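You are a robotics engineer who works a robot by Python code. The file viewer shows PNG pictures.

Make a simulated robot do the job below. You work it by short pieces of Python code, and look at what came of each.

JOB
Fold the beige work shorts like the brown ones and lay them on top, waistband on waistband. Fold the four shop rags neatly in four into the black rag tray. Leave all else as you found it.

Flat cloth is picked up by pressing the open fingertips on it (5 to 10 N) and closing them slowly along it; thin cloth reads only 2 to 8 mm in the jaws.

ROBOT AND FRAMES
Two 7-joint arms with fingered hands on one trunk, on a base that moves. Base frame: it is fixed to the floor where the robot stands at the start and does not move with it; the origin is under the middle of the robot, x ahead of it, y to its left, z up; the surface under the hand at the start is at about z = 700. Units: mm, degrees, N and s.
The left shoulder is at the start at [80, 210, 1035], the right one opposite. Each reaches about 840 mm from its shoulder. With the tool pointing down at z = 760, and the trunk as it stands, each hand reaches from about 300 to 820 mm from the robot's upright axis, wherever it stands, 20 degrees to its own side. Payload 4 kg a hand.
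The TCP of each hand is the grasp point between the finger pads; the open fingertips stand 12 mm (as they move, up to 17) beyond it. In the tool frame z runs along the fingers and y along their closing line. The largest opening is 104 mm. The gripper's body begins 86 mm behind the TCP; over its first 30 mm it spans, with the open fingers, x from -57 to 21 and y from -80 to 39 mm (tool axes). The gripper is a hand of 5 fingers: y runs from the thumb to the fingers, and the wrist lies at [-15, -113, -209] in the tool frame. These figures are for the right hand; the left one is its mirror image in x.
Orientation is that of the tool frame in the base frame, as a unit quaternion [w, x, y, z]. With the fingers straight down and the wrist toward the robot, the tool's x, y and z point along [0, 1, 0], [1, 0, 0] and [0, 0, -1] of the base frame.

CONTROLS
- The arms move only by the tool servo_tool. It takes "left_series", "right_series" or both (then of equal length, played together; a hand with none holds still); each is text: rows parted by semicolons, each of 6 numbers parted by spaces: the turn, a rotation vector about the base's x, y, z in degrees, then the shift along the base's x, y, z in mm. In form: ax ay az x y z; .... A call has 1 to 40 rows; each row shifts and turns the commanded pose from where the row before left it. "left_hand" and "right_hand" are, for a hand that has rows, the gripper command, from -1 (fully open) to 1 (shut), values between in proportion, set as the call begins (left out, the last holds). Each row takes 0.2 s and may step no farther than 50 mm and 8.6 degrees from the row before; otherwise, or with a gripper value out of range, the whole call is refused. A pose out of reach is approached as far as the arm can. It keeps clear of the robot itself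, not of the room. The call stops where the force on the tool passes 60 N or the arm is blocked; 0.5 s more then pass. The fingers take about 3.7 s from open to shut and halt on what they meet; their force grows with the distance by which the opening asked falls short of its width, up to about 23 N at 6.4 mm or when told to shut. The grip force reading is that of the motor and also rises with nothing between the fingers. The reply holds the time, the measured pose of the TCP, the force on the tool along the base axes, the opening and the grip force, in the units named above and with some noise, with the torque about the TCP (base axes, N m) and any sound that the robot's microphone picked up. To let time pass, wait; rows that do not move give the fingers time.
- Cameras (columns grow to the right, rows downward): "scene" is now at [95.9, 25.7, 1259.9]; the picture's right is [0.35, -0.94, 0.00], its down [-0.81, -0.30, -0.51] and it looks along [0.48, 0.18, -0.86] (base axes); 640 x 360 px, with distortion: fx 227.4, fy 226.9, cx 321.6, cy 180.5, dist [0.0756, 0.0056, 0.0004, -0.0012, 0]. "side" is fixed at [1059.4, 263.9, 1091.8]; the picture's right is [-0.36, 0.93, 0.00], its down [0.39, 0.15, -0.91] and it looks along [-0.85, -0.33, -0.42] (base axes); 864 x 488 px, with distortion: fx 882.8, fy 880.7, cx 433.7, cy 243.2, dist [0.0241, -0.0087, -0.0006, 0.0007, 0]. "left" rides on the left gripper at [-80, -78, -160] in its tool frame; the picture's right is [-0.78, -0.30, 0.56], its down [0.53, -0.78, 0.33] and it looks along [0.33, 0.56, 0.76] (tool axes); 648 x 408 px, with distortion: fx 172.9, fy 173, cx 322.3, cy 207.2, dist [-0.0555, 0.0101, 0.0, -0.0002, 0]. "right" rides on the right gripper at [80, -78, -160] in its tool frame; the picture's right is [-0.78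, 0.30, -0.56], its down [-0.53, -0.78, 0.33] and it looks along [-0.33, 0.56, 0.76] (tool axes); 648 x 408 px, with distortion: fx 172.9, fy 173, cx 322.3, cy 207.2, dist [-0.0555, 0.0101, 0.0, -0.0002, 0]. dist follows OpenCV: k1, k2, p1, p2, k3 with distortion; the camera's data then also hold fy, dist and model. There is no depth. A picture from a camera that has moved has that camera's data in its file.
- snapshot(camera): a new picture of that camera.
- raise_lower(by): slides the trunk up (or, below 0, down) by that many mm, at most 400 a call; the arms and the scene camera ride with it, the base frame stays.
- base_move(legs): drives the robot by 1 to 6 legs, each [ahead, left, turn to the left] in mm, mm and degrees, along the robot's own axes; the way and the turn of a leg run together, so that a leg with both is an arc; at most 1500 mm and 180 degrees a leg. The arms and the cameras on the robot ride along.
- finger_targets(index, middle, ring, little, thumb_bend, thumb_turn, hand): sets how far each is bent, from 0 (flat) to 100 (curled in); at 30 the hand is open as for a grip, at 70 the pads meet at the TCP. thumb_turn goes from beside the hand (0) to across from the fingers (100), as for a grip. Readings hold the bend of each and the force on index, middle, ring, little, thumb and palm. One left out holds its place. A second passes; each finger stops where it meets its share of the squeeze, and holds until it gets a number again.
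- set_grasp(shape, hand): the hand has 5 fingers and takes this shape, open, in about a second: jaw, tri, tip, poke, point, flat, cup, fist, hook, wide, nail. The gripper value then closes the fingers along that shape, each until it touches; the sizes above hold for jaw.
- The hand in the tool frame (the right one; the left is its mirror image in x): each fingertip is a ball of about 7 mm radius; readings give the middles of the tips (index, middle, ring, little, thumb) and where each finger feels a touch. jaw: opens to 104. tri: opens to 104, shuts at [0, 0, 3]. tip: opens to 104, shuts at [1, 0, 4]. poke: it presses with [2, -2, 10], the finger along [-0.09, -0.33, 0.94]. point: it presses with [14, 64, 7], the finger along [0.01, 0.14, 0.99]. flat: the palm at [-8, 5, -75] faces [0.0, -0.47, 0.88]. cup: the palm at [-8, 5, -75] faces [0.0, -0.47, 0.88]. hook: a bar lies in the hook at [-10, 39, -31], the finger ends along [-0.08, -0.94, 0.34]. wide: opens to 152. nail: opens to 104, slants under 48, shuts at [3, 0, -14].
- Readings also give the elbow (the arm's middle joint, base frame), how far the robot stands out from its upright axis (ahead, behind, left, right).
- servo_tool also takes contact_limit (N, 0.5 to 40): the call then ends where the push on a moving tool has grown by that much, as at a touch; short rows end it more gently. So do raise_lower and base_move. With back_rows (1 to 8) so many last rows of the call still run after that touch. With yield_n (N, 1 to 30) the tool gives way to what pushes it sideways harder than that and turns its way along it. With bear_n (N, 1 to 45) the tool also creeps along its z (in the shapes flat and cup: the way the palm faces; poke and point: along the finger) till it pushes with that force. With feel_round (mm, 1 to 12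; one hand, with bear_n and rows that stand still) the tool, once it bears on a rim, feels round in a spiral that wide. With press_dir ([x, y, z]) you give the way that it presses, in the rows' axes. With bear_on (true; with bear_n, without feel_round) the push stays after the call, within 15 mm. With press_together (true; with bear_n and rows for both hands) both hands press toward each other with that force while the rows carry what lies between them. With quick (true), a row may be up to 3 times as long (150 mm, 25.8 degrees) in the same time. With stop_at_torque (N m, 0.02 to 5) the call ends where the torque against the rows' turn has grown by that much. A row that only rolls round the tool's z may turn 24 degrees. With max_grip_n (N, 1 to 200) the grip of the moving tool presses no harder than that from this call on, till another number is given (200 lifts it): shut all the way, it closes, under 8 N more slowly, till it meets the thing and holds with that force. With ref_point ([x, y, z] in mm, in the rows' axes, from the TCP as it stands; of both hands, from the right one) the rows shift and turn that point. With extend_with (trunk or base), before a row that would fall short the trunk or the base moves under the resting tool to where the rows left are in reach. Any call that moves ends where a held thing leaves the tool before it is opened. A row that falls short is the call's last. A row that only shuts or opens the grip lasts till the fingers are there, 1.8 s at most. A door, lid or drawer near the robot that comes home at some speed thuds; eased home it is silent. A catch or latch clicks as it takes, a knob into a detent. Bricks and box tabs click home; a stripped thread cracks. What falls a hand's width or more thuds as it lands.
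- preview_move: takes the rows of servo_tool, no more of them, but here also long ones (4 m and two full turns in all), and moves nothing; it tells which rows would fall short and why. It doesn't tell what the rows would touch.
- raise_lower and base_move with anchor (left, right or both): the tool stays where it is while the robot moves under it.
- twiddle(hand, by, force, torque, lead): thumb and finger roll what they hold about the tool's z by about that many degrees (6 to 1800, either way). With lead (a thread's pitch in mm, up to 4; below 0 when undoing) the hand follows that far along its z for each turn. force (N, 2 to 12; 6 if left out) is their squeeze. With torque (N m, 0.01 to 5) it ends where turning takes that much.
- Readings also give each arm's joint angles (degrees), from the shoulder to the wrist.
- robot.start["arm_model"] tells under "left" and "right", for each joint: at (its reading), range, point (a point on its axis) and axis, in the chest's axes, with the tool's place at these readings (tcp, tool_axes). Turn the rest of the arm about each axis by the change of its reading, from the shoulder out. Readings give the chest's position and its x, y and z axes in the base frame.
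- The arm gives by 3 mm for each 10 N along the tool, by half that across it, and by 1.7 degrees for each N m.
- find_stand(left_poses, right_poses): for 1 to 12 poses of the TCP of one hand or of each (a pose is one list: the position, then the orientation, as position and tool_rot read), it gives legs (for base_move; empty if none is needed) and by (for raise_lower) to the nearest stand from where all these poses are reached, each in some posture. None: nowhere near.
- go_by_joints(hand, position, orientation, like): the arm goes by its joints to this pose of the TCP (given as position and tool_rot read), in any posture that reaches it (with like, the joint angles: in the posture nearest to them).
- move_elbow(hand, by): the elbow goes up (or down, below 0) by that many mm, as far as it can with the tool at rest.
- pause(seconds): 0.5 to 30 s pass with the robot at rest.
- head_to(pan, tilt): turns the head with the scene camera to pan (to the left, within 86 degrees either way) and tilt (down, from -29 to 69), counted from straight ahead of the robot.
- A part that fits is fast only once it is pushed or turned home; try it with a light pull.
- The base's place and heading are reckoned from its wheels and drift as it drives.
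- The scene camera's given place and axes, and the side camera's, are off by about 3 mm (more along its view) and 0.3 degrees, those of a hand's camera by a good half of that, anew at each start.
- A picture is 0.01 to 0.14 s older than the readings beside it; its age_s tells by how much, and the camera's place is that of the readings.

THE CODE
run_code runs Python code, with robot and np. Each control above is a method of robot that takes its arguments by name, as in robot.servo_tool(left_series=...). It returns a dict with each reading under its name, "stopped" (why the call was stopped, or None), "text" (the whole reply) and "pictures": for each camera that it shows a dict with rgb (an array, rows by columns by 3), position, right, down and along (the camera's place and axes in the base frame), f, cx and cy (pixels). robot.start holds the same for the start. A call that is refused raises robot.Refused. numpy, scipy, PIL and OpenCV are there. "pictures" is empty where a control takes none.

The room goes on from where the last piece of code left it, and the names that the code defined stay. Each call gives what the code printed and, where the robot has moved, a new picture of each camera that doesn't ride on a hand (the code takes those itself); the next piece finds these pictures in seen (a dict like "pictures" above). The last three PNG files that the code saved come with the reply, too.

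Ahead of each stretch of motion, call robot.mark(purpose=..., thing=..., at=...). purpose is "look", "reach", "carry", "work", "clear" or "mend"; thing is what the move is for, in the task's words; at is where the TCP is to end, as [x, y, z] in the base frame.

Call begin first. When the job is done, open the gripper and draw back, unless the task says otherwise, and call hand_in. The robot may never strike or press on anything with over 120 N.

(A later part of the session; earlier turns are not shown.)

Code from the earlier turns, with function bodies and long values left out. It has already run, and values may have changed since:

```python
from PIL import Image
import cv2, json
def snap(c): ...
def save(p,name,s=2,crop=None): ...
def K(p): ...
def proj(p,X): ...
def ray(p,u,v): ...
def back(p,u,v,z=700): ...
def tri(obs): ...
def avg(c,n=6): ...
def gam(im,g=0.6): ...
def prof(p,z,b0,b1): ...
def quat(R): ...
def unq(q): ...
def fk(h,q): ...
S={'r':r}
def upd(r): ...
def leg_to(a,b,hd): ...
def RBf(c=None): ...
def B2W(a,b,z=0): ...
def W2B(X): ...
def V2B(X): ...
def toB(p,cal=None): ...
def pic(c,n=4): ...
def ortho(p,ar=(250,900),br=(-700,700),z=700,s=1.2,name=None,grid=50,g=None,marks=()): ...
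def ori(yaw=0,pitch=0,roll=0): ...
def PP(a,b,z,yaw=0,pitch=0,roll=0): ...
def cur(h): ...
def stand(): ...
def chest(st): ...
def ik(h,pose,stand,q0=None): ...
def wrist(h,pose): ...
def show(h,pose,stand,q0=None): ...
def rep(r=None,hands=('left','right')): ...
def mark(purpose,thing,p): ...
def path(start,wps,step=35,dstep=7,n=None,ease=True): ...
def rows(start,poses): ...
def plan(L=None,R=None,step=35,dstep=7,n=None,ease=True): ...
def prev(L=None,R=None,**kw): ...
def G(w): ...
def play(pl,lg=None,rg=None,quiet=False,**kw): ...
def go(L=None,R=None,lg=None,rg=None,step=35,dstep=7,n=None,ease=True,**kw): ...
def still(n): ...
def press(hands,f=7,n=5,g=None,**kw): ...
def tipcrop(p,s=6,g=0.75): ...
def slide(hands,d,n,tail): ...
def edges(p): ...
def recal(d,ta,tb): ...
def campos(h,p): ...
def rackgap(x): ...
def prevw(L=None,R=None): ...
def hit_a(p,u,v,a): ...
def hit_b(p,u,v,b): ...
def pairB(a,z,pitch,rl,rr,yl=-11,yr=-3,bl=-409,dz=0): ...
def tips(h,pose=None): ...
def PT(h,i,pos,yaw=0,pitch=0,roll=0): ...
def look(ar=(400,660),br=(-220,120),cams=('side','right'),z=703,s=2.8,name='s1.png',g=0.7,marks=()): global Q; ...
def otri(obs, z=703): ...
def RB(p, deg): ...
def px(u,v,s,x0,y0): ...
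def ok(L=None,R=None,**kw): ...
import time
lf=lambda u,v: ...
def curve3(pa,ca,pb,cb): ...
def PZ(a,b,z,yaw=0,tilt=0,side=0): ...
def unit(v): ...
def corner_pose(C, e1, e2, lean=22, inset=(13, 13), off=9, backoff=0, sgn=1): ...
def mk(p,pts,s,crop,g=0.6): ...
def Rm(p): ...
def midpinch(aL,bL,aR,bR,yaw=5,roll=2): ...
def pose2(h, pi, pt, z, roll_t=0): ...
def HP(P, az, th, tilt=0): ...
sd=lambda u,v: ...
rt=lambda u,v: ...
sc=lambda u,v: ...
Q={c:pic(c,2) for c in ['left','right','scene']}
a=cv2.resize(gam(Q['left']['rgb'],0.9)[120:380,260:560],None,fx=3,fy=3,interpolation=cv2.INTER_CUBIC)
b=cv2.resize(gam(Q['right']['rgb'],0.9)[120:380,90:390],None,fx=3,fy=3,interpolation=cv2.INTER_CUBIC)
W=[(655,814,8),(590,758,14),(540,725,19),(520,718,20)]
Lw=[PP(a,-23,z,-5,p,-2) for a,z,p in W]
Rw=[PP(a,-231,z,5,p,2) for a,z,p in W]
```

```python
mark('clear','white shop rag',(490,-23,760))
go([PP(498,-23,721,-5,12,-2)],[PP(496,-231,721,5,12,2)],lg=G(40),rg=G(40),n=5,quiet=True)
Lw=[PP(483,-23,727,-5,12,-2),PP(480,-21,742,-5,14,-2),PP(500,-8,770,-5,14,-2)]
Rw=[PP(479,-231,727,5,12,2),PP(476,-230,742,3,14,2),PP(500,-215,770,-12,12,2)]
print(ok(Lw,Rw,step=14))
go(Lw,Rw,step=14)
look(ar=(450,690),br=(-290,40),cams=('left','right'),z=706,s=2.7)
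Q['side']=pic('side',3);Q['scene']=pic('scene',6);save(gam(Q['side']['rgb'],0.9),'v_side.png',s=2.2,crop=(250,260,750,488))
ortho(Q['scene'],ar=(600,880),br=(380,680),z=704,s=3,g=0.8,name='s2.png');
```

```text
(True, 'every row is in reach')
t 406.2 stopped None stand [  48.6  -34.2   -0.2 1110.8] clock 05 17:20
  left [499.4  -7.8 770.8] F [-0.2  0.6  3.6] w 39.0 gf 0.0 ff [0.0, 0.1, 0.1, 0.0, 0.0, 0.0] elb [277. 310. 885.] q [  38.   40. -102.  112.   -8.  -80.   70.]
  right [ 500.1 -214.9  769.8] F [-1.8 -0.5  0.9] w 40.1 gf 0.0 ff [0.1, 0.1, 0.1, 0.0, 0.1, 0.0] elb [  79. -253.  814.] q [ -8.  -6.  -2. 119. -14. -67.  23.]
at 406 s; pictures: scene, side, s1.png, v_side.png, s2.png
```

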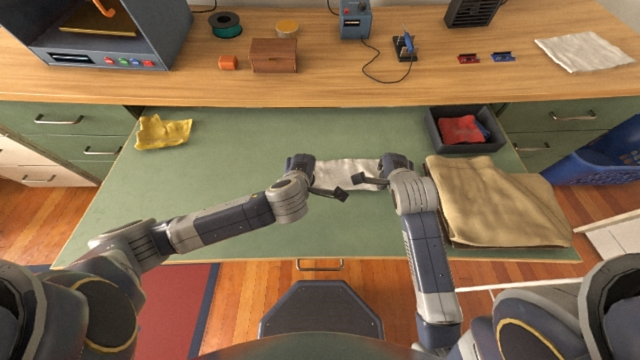

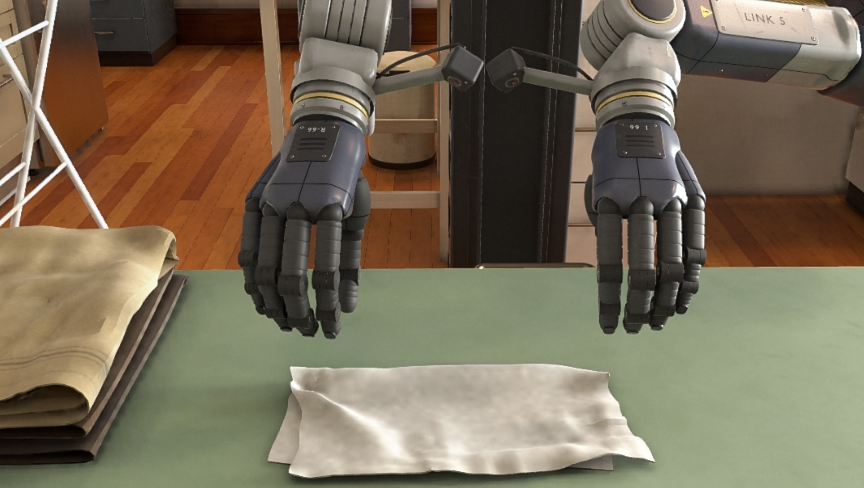

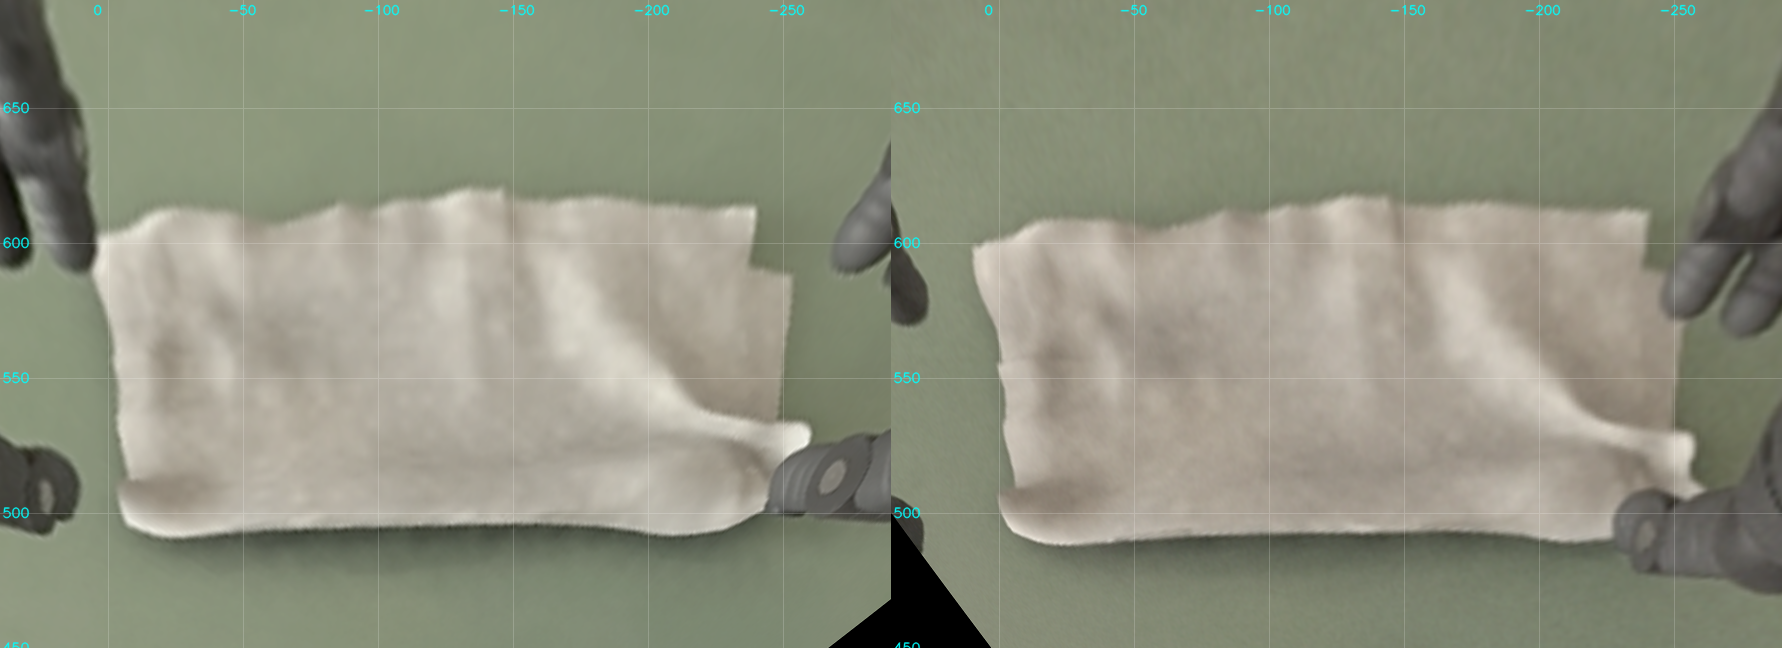

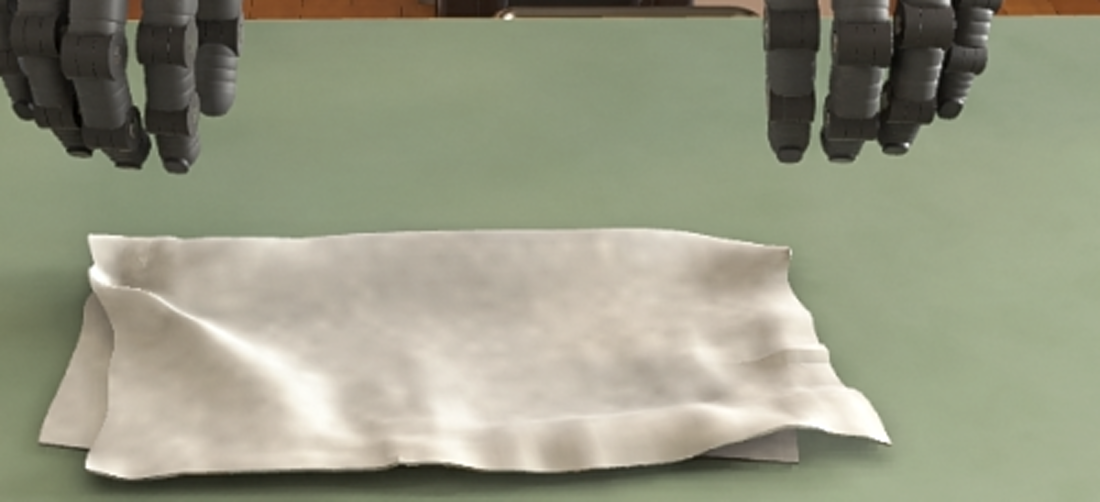

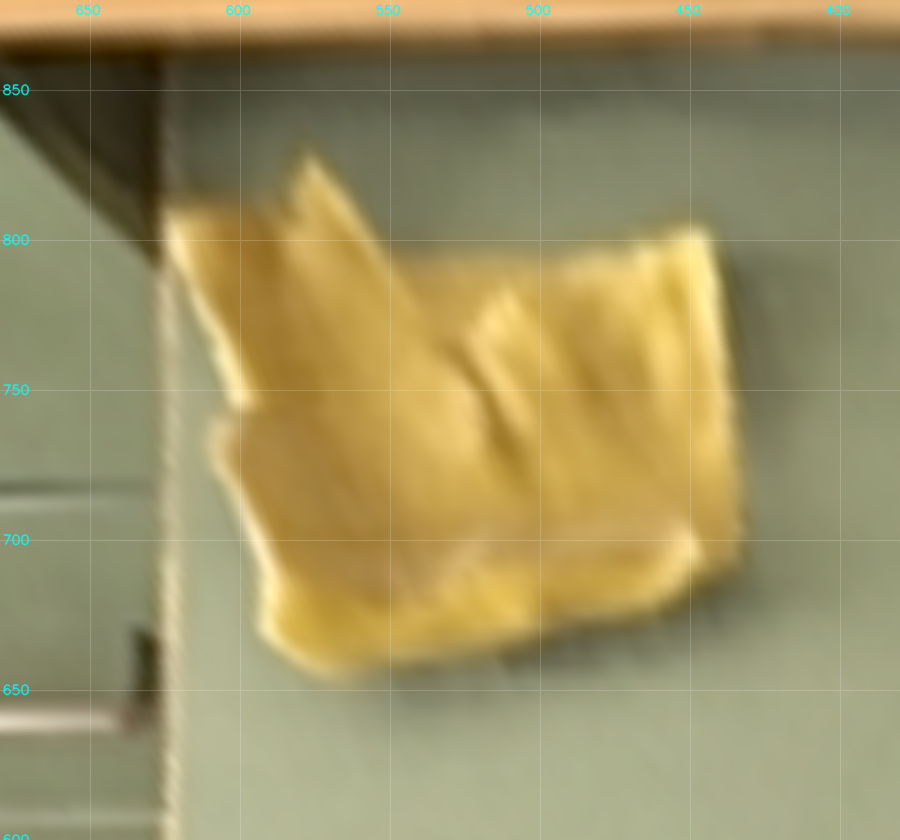

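```python
sd=lambda u,v:(Q['side'],*px(u,v,2.2,250,260))
def oo(c,u,v,x0=0): # ortho pixel -> picture pixel
    X=np.array([690-v/2.7,40-(u-x0)/2.7,706.]);return (Q[c],*proj(Q[c],X)[0])
def hz(o,z):
    p,u,v=o;d=ray(p,u,v);return (p['position']+d*(z-p['position'][2])/d[2]).round(1)
print('lower R',hz(sd(40,440),702),hz(oo('left',792,276),702),tri([sd(40,440),oo('left',792,276)]))
print('lower L',hz(sd(798,461),702))
print('upper R',tri([sd(85,467),oo('left',756,207),oo('right',1649,211,891)]))
print('upper L',tri([sd(891,442),oo('right',973,247,891)]))
print('pleat',tri([sd(92,272),oo('left',808,430),oo('right',1692,440,891)]))
print('fold L',tri([sd(790,247),oo('left',120,490),oo('right',1000,497,891)]))
print('fold mid',[hz(sd(450,232),z) for z in (705,715,725,735)],[hz(oo('left',450,525),z) for z in (705,715,725,735)])
save(gam(Q['side']['rgb'],1.1),'v_side.png',s=7,crop=(255,350,400,488))
save(gam(Q['right']['rgb'],1.0),'v_right.png',s=5,crop=(130,130,380,330))
```

```text
lower R [ 594.  -254.7  702. ] [ 591.9 -256.8  702. ] (array([ 592.2, -256. ,  701.4]), [array([-1.3, -0.9]), array([-0.7,  0.7])])
lower L [605.5 -20.5 702. ]
upper R (array([ 611.7, -239.1,  706.6]), [array([-1.9, -0.8]), array([0.2, 0.3]), array([-0.6, -0.5])])
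upper L (array([599.5,   9.7, 704.7]), [array([ 0.9, -0.4]), array([0.7, 0.4])])
pleat (array([ 521.8, -248.8,  716.8]), [array([-1.6, -1.1]), array([0.3, 0.7]), array([-0.7, -0.6])])
fold L (array([503.5,  -5.4, 713. ]), [array([-0.9, -0.1]), array([-0.8,  0.9]), array([ 2.1, -0.3])])
fold mid [array([ 480.8, -123.7,  705. ]), array([ 496.3, -124.2,  715. ]), array([ 511.9, -124.8,  725. ]), array([ 527.4, -125.3,  735. ])] [array([ 496.1, -126.9,  705. ]), array([ 490.4, -124.4,  715. ]), array([ 484.7, -122. ,  725. ]), array([ 479. , -119.5,  735. ])]
at 406 s; pictures: v_side.png, v_right.png
```

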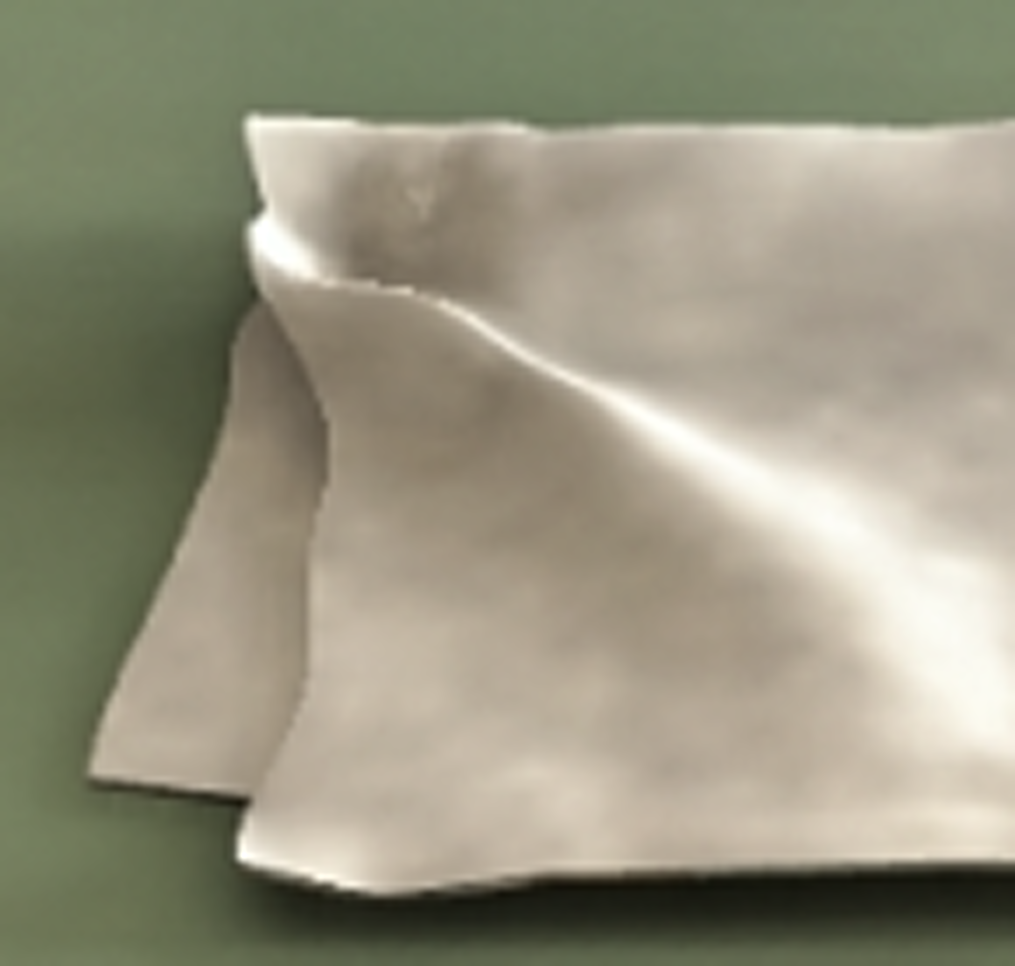

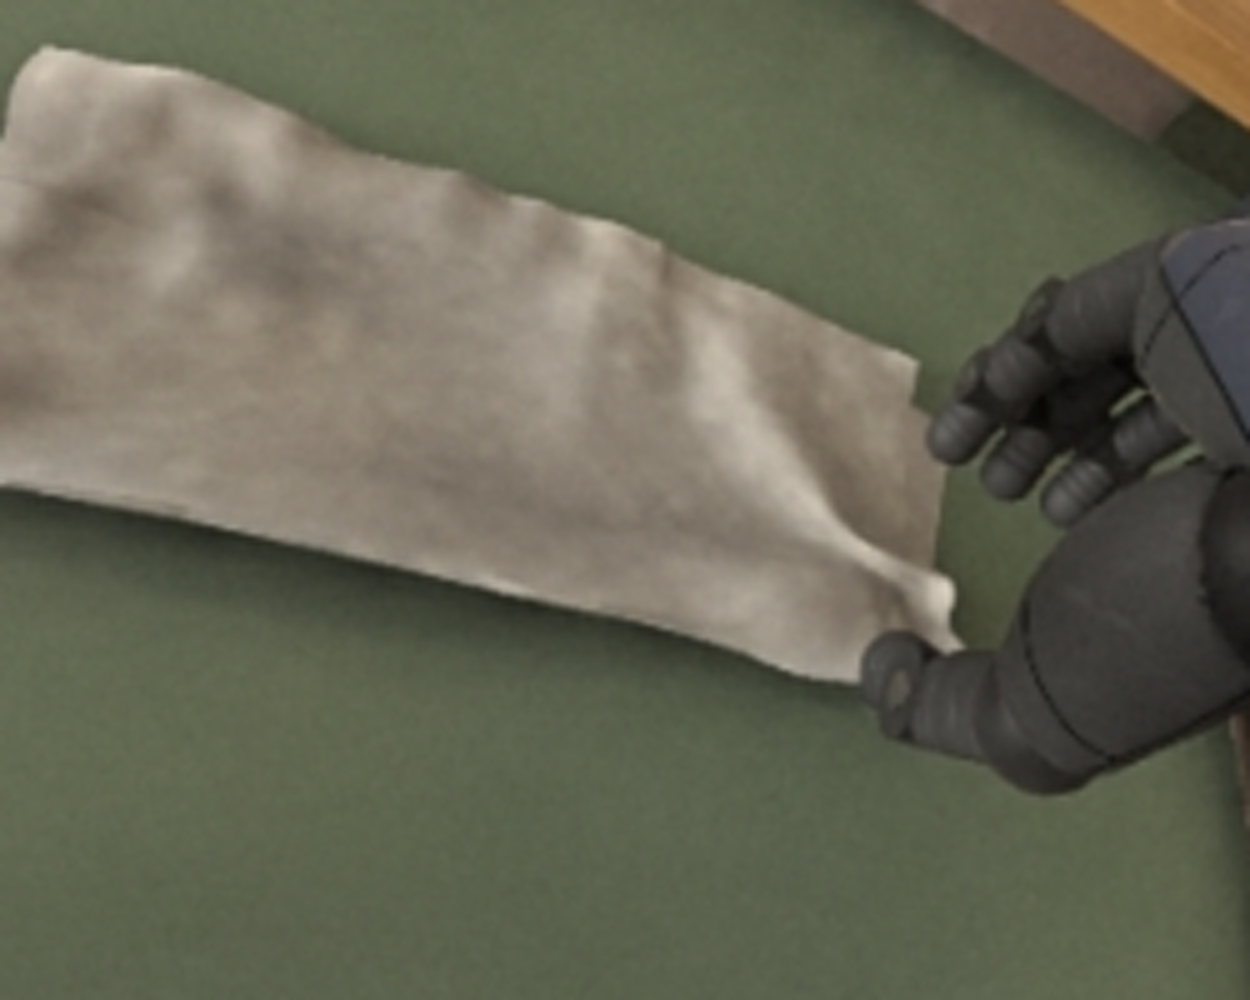

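```python
Tr=np.array(S['r']['right_fingertips']).copy();print(Tr.round(1))
RD=PP(603.5,-194,716,-90,-6,0)
print((RD[0]+RD[1].apply(Tr)).round(1))
Rw=[PP(560,-200,778,-55,4,1),PP(600,-194,745,-88,-5,0),RD]
Lw=[PP(570,70,795,0,12,0),PP(660,300,800,22,8,0),PZ(690,462,768,45,0)]
print(ok(Lw,Rw,step=35))
print(ok(R=Rw+[PP(599,-212,713,-90,-6,0)],step=35))
for q in [PZ(712,485,713,50,0),PZ(712,485,713,60,0),PZ(718,450,713,0,0),PZ(722,470,713,30,0),PZ(722,470,713,60,0)]:
    print(ok(L=Lw+[q],step=40))
```

```text
[[  5.4  27.1   4.8]
 [-11.3  28.1   3.8]
 [-26.9  27.2  -0.4]
 [-42.8  29.6 -12.9]
 [  0.5 -28.4   3.5]]
[[ 608.4 -221.1  710.7]
 [ 591.9 -222.1  713.4]
 [ 576.8 -221.2  719.2]
 [ 562.3 -223.6  733.3]
 [ 603.6 -165.6  712.5]]
(True, 'every row is in reach')
(True, 'every row is in reach')
(True, 'every row is in reach')
(True, 'every row is in reach')
(True, 'every row is in reach')
(True, 'every row is in reach')
(True, 'every row is in reach')
at 406 s; pictures: scene, side
```

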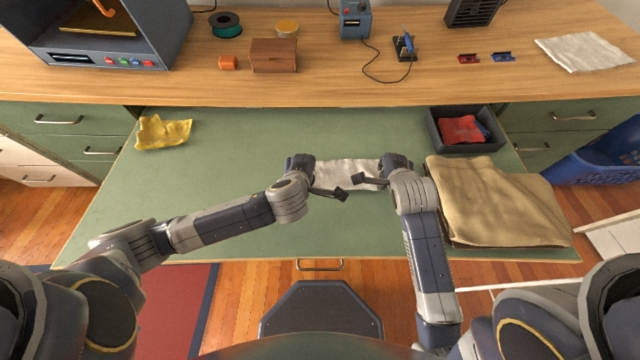

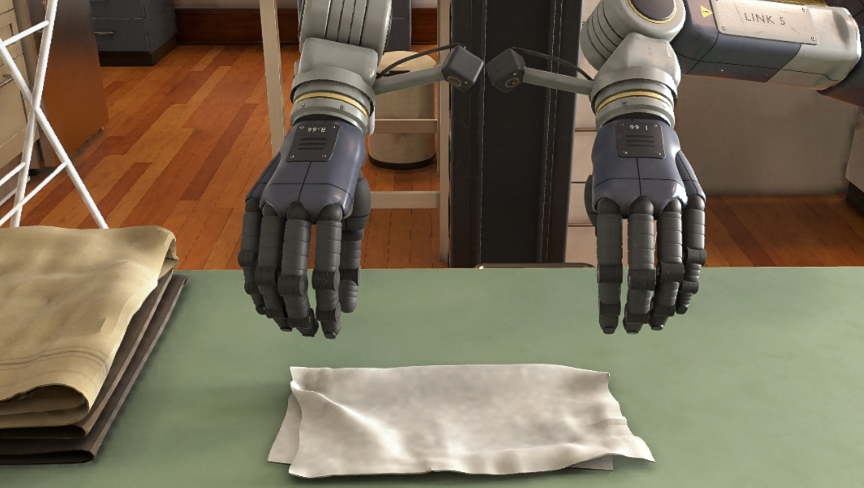

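```python
RD=PP(601,-194,718,-90,-8,2)
Rw=[PP(560,-200,778,-55,4,1),PP(598,-194,745,-88,-7,2),RD]
Lw=[PP(570,70,795,0,12,0),PP(660,300,800,18,8,0),PZ(684,470,772,35,0)]
print(ok(Lw,Rw,step=38))
mark('work','white shop rag, top layer squared',RD[0])
go(Lw,Rw,step=38,lg=G(48))
press(['right'],4,3);print(tips('right').round(1))
c=cur('right')
go(R=[(c[0]+np.array([-4,-20,0.]),c[1])],n=5,bear_n=4,press_dir=[0,0,-1])
look(ar=(450,690),br=(-290,40),cams=('right','side'),z=706,s=2.7)
Q['left']=pic('left',6);QY=dict(Q)
save(gam(Q['side']['rgb'],0.9),'v_side.png',s=2.2,crop=(250,260,750,488))
save(gam(Q['left']['rgb'],0.8),'v_left.png',s=4,crop=(200,100,460,340))
```

```text
(True, 'every row is in reach')
t 410.7 stopped None stand [  48.5  -34.1   -0.2 1111.7] clock 05 17:24
  left [684.5 469.3 771.2] F [ 2.1 -0.1  1. ] w 46.0 gf 0.1 ff [0.1, 0.1, 0.0, 0.0, 0.0, 0.0] elb [279. 406. 988.] q [ 54.  67. -74.  51.  41. -56.  37.]
  right [ 600.9 -193.6  718.3] F [-1.6 -0.2  2.8] w 40.1 gf 0.0 ff [0.0, 0.0, 0.1, 0.1, 0.0, 0.0] elb [ 326. -174.  896.] q [ -20.   48.    4.   45.  -36. -108.   98.]
t 411.8 stopped None stand [  48.5  -34.1   -0.2 1111.7] clock 05 17:24
  right [ 600.9 -192.8  716.9] F [-1.9 -1.   2.9] w 40.1 gf 0.0 ff [0.0, 0.0, 0.1, 0.0, 0.0, 0.0] elb [ 325. -174.  896.] q [ -20.   48.    4.   45.  -36. -108.   98.]
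[[ 605.6 -219.7  710.5]
 [ 589.2 -220.8  713.7]
 [ 574.3 -220.1  720. ]
 [ 560.3 -223.   734.5]
 [ 601.  -164.3  714.4]]
t 413.2 stopped None stand [  48.5  -34.1   -0.2 1111.7] clock 05 17:24
  right [ 597.  -213.7  714.9] F [-1.3  1.5  2.5] w 40.1 gf 0.1 ff [0.0, 0.1, 0.0, 0.0, 0.0, 0.0] elb [ 320. -184.  888.] q [ -18.   46.    4.   49.  -36. -108.   95.]
at 413 s; pictures: scene, side, s1.png, v_side.png, v_left.png
```

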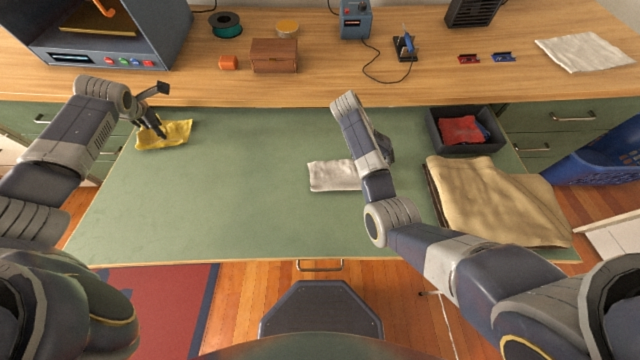

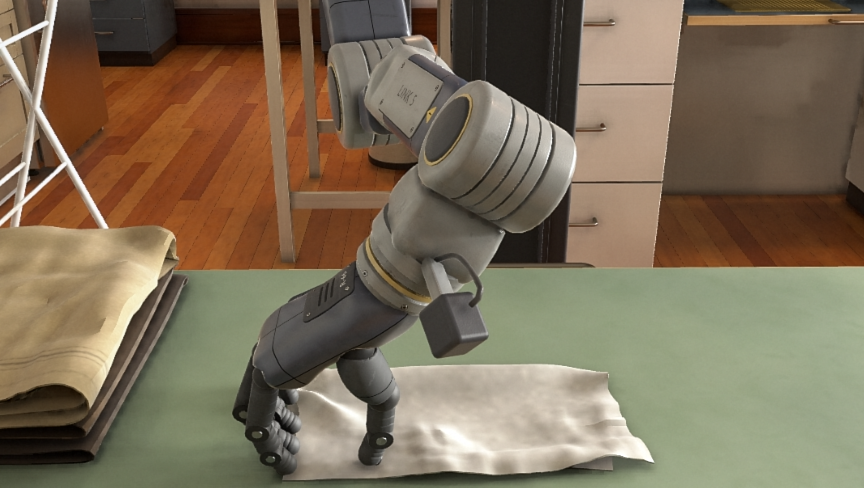

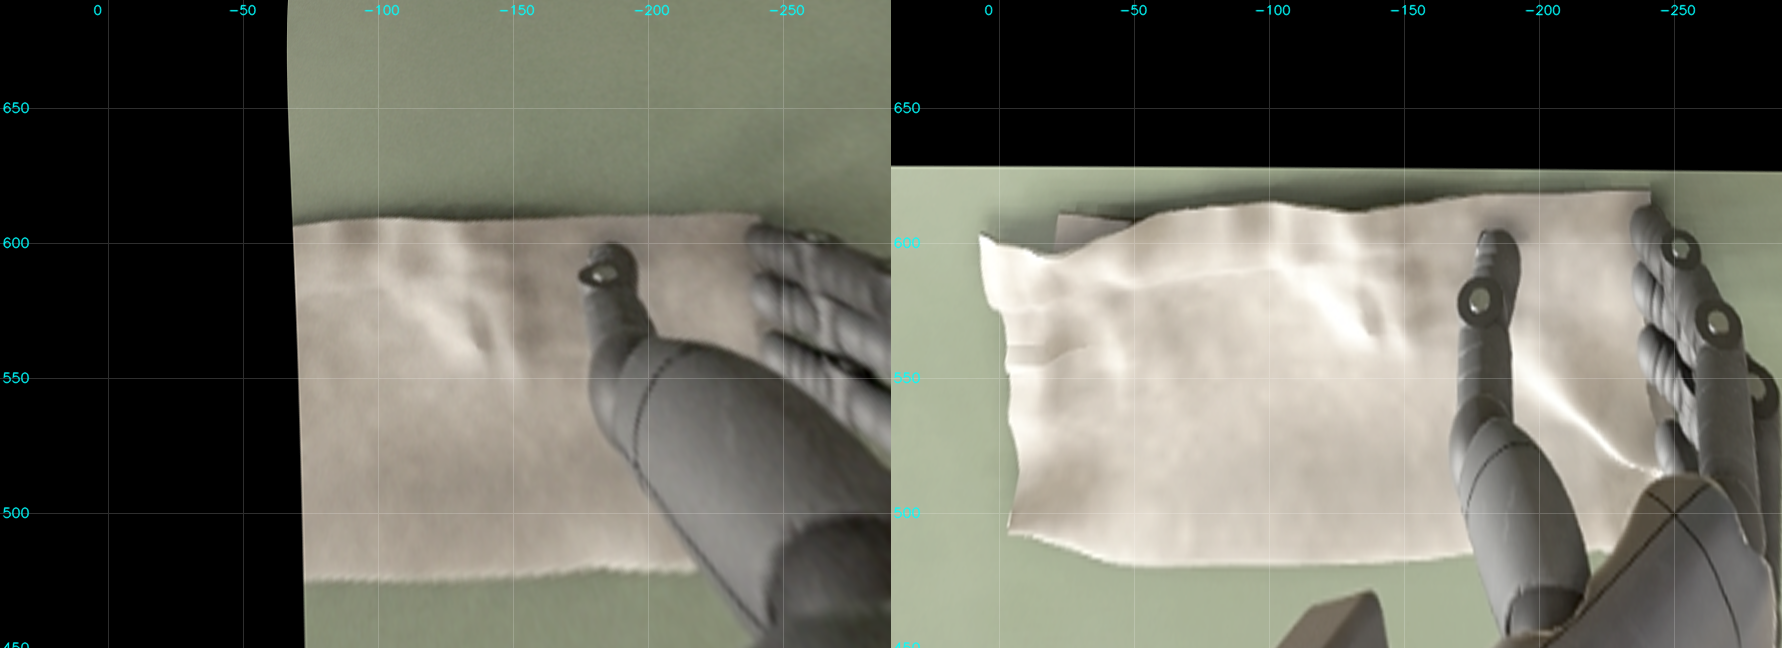

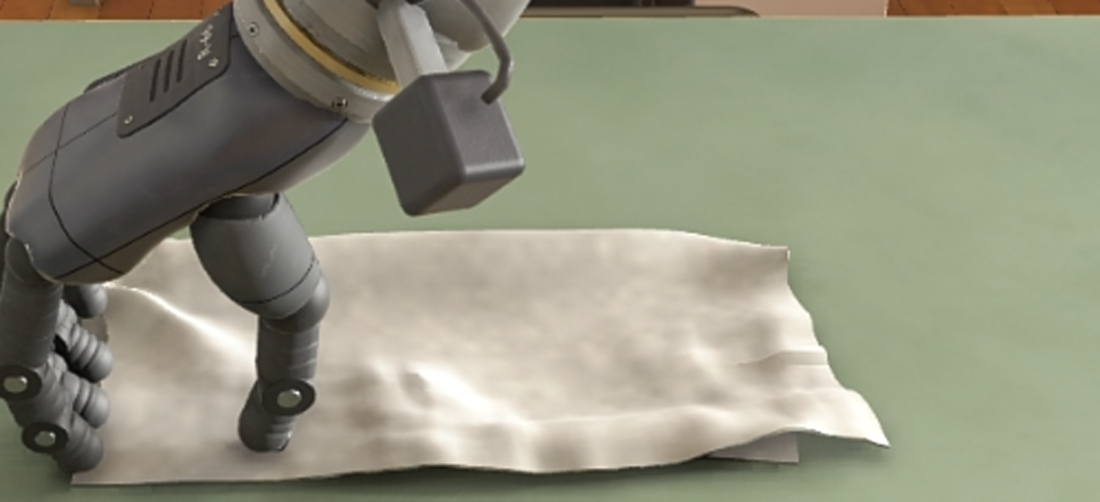

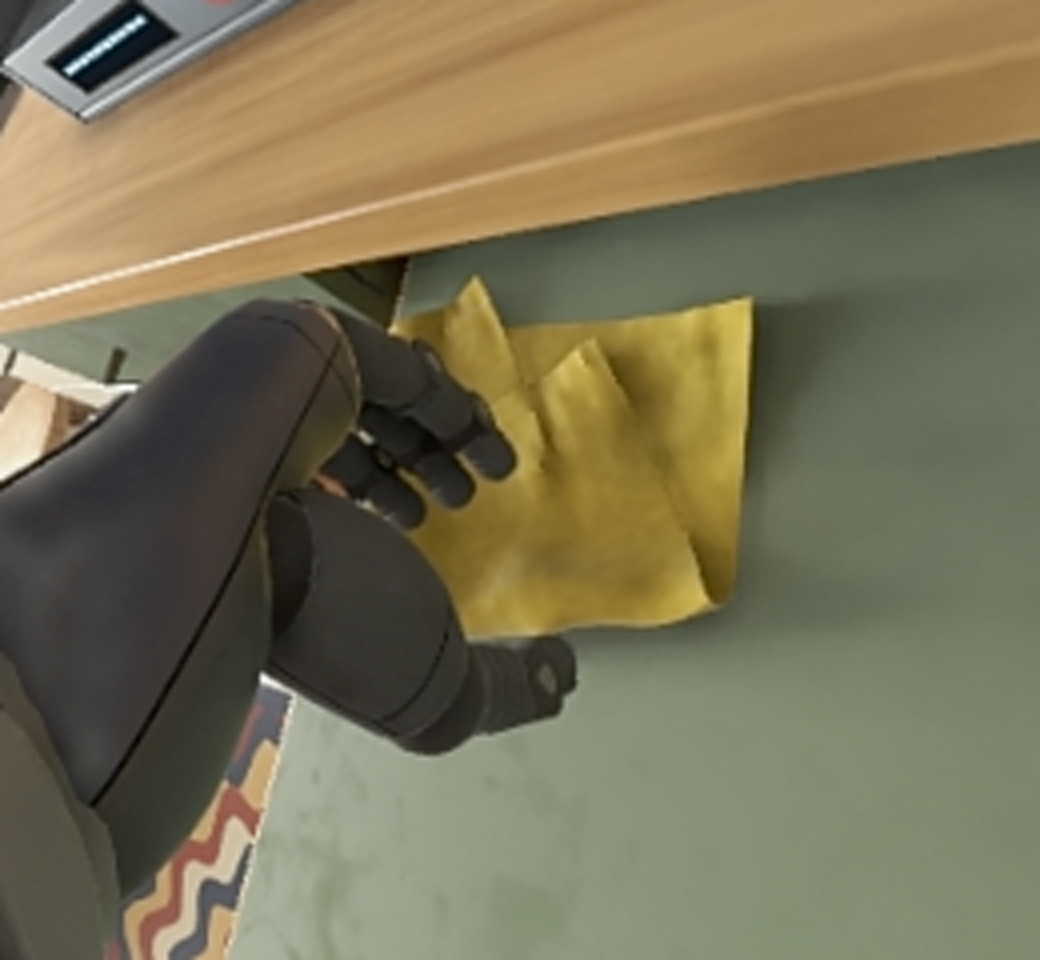

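```python
q=PP(604,-211,716,-90,-6,-6);print(ok(R=[q]),(q[0]+q[1].apply(np.array(S['r']['right_fingertips']))).round(1))
mark('work','white shop rag, top layer squared',(601,-232,713))
go(R=[q],n=3,quiet=True)
press(['right'],8,3);print(tips('right').round(1))
c=cur('right')
go(R=[(c[0]+np.array([-3,-20,0.]),c[1])],n=5,bear_n=8,press_dir=[0,0,-1])
look(ar=(450,690),br=(-290,40),cams=('right','side'),z=704,s=2.7)
save(gam(Q['side']['rgb'],0.9),'v_side.png',s=2.2,crop=(220,260,720,488))
```

```text
(True, 'every row is in reach') [[ 608.9 -238.5  713.5]
 [ 592.4 -239.2  716.4]
 [ 577.3 -237.7  722. ]
 [ 562.8 -238.6  736.3]
 [ 604.1 -183.1  709.5]]
t 415.5 stopped None stand [  48.5  -34.1   -0.2 1111.8] clock 05 17:24
  right [ 604.3 -210.1  716.4] F [-3.1 -1.7  8. ] w 39.3 gf 0.1 ff [0.0, 0.1, 0.1, 0.0, 0.0, 0.0] elb [ 326. -175.  895.] q [ -20.   48.    1.   42.  -41. -107.  101.]
[[ 609.2 -237.6  713.9]
 [ 592.7 -238.3  716.7]
 [ 577.6 -236.8  722.4]
 [ 563.1 -237.7  736.7]
 [ 602.5 -183.1  710.3]]
t 416.9 stopped None stand [  48.6  -34.2   -0.2 1111.8] clock 05 17:24
  right [ 601.6 -229.3  716.3] F [-1.7  0.9  8.7] w 41.0 gf 0.1 ff [0.1, 0.0, 0.1, 0.0, 0.1, 0.0] elb [ 320. -185.  887.] q [ -18.   46.    0.   46.  -41. -107.   99.]
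at 417 s; pictures: scene, side, s1.png, v_side.png
```

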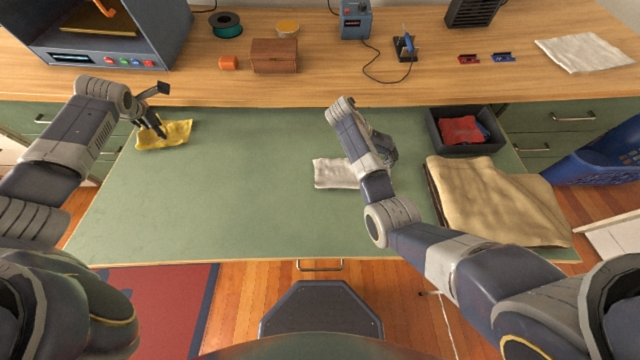

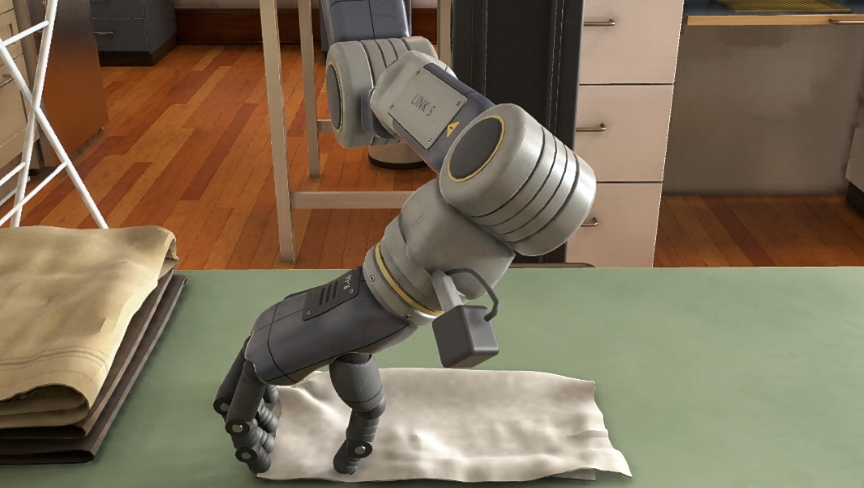

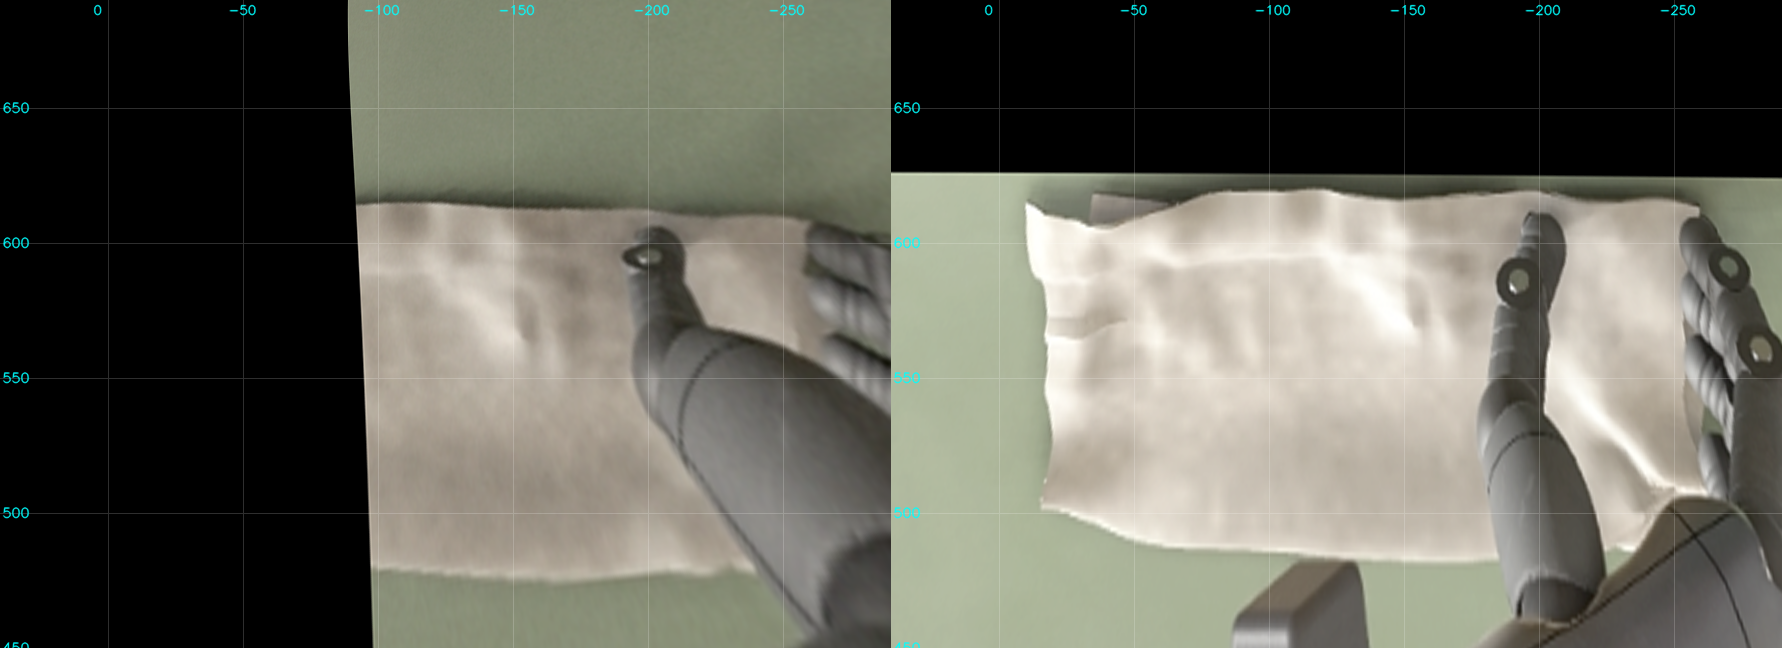

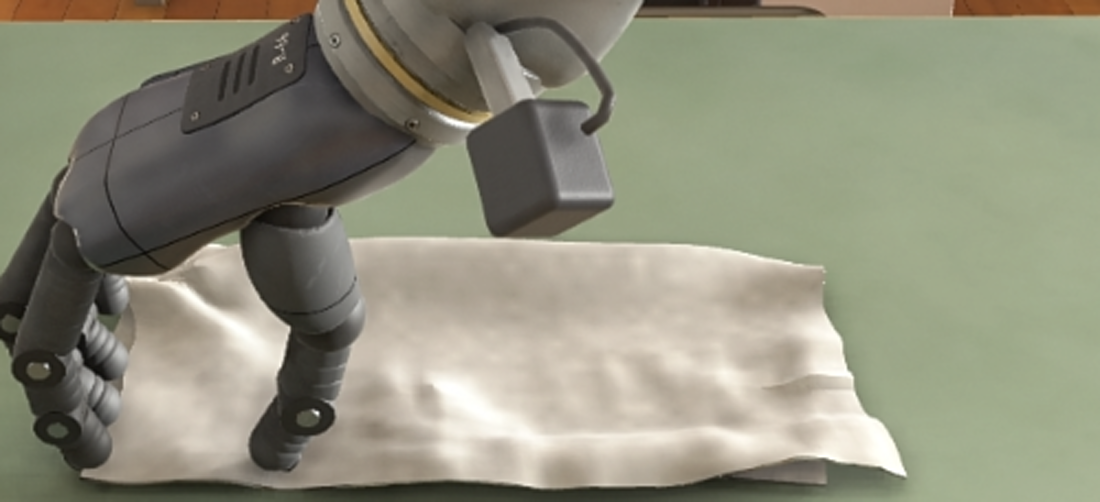

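```python
Q={c:pic(c,6) for c in ['right','side','scene']}
save(gam(Q['right']['rgb'],0.8),'v_right.png',s=8,crop=(270,180,400,300))
save(gam(Q['side']['rgb'],1.0),'v_side.png',s=8,crop=(215,370,365,488))
save(gam(Q['side']['rgb'],1.0),'v_side2.png',s=8,crop=(520,370,650,488))
print(robot.start['arm_model']['right']['range'])
```

```text
[[-107.0, 107.0], [-66.0, 124.0], [-147.0, 147.0], [2.0, 147.0], [-164.0, 164.0], [-115.0, 115.0], [-172.0, 172.0]]
at 417 s; pictures: v_right.png, v_side.png, v_side2.png
```

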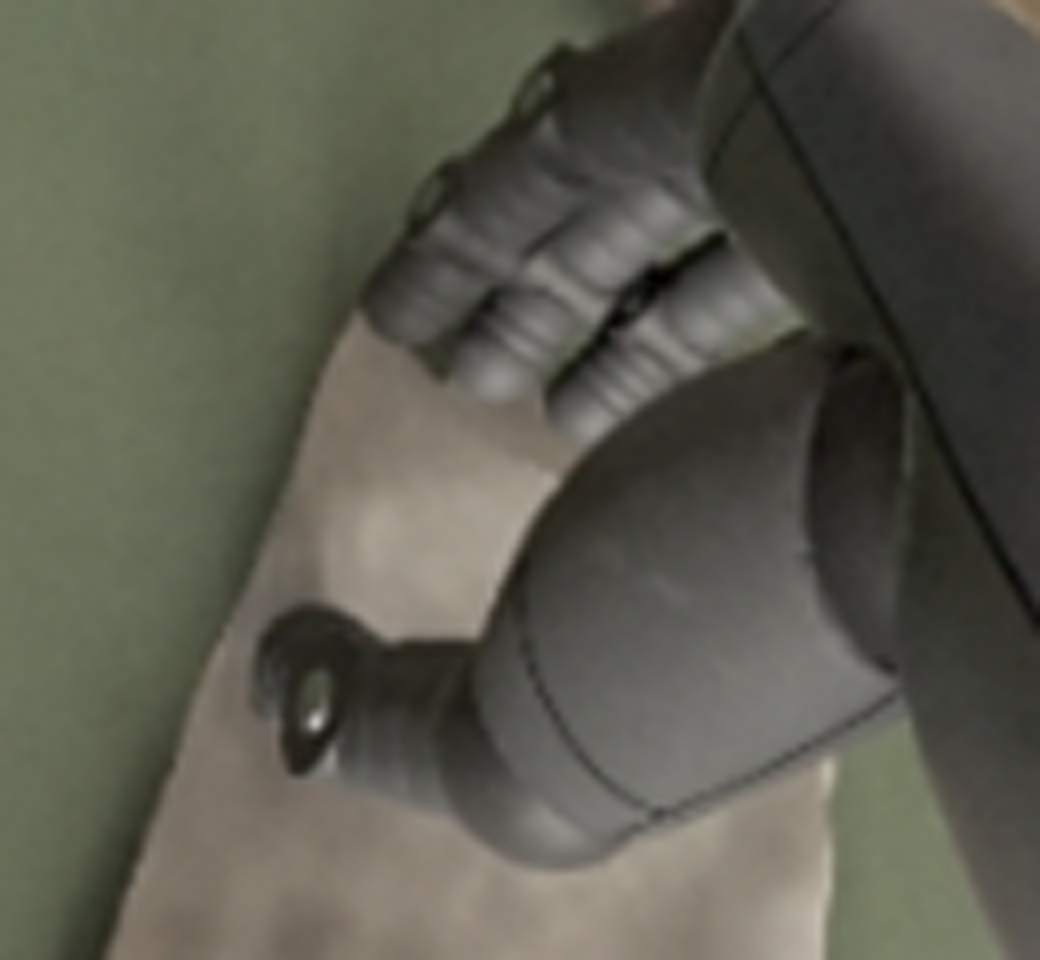

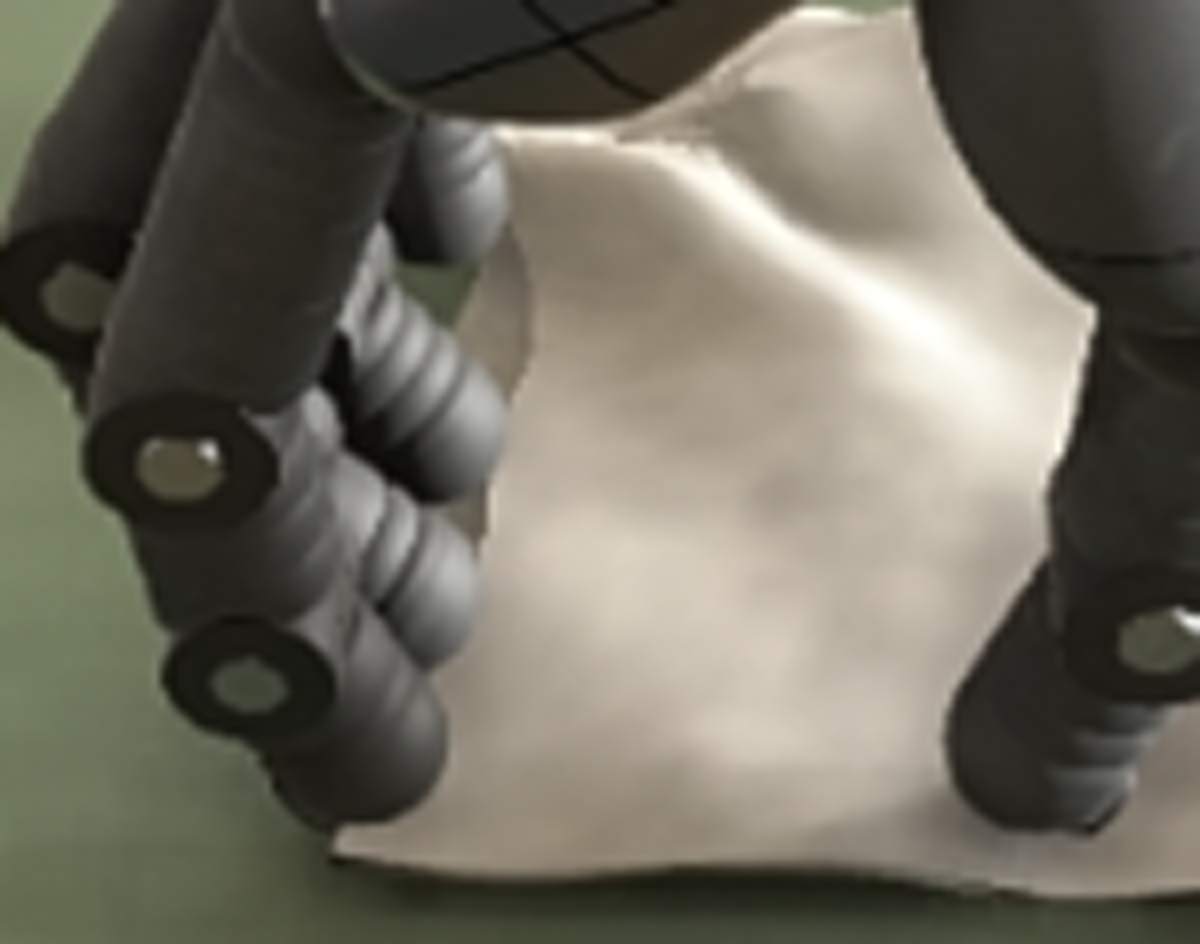

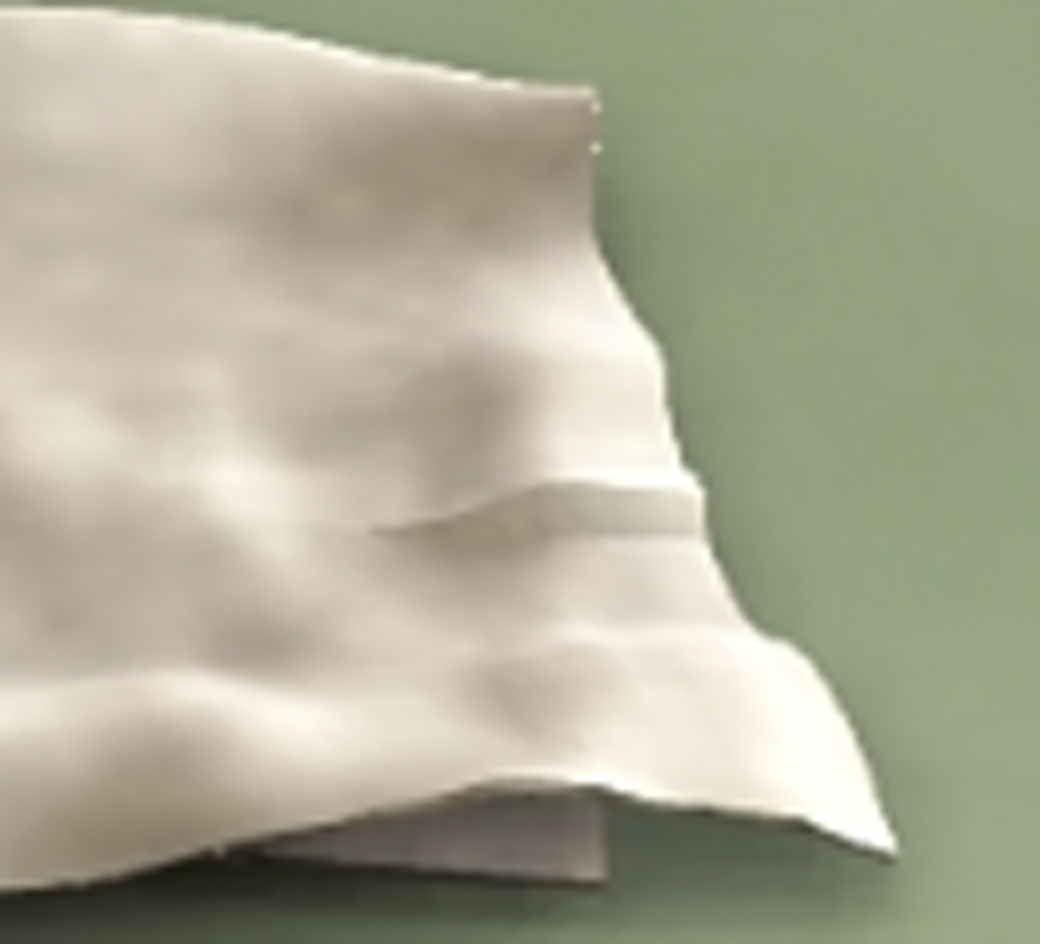

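```python
Rw=[PP(598,-224,731,-90,-5,-4),PP(562,-160,740,-93,-1,-1),PP(548,-141,730,-94,0,-0.7),PP(548,-141,717.5,-94,0,-0.7)]
print(ok(R=Rw,step=18))
mark('reach','white shop rag, centre of the strip',Rw[-1][0])
go(R=Rw,rg=G(56),step=18)
print(tips('right').round(1))
look(ar=(450,690),br=(-300,30),cams=('right','side'),z=704,s=2.7)
save(gam(Q['side']['rgb'],0.9),'v_side.png',s=2.2,crop=(220,260,720,488))
```

```text
(True, 'every row is in reach')
t 419.2 stopped None stand [  48.5  -34.1   -0.2 1111.9] clock 05 17:27
  right [ 546.3 -142.6  714.4] F [-1.9  0.3  1.9] w 55.7 gf 0.0 ff [0.0, 0.0, 0.0, 0.0, 0.0, 0.1] elb [ 269. -150.  864.] q [ -34.   38.    9.   60.  -42. -114.  109.]
[[ 549.9 -178.2  710.3]
 [ 533.1 -177.3  711.4]
 [ 517.3 -175.7  715.3]
 [ 502.1 -178.1  727.5]
 [ 548.8 -106.8  710.2]]
at 419 s; pictures: scene, side, s1.png, v_side.png
```

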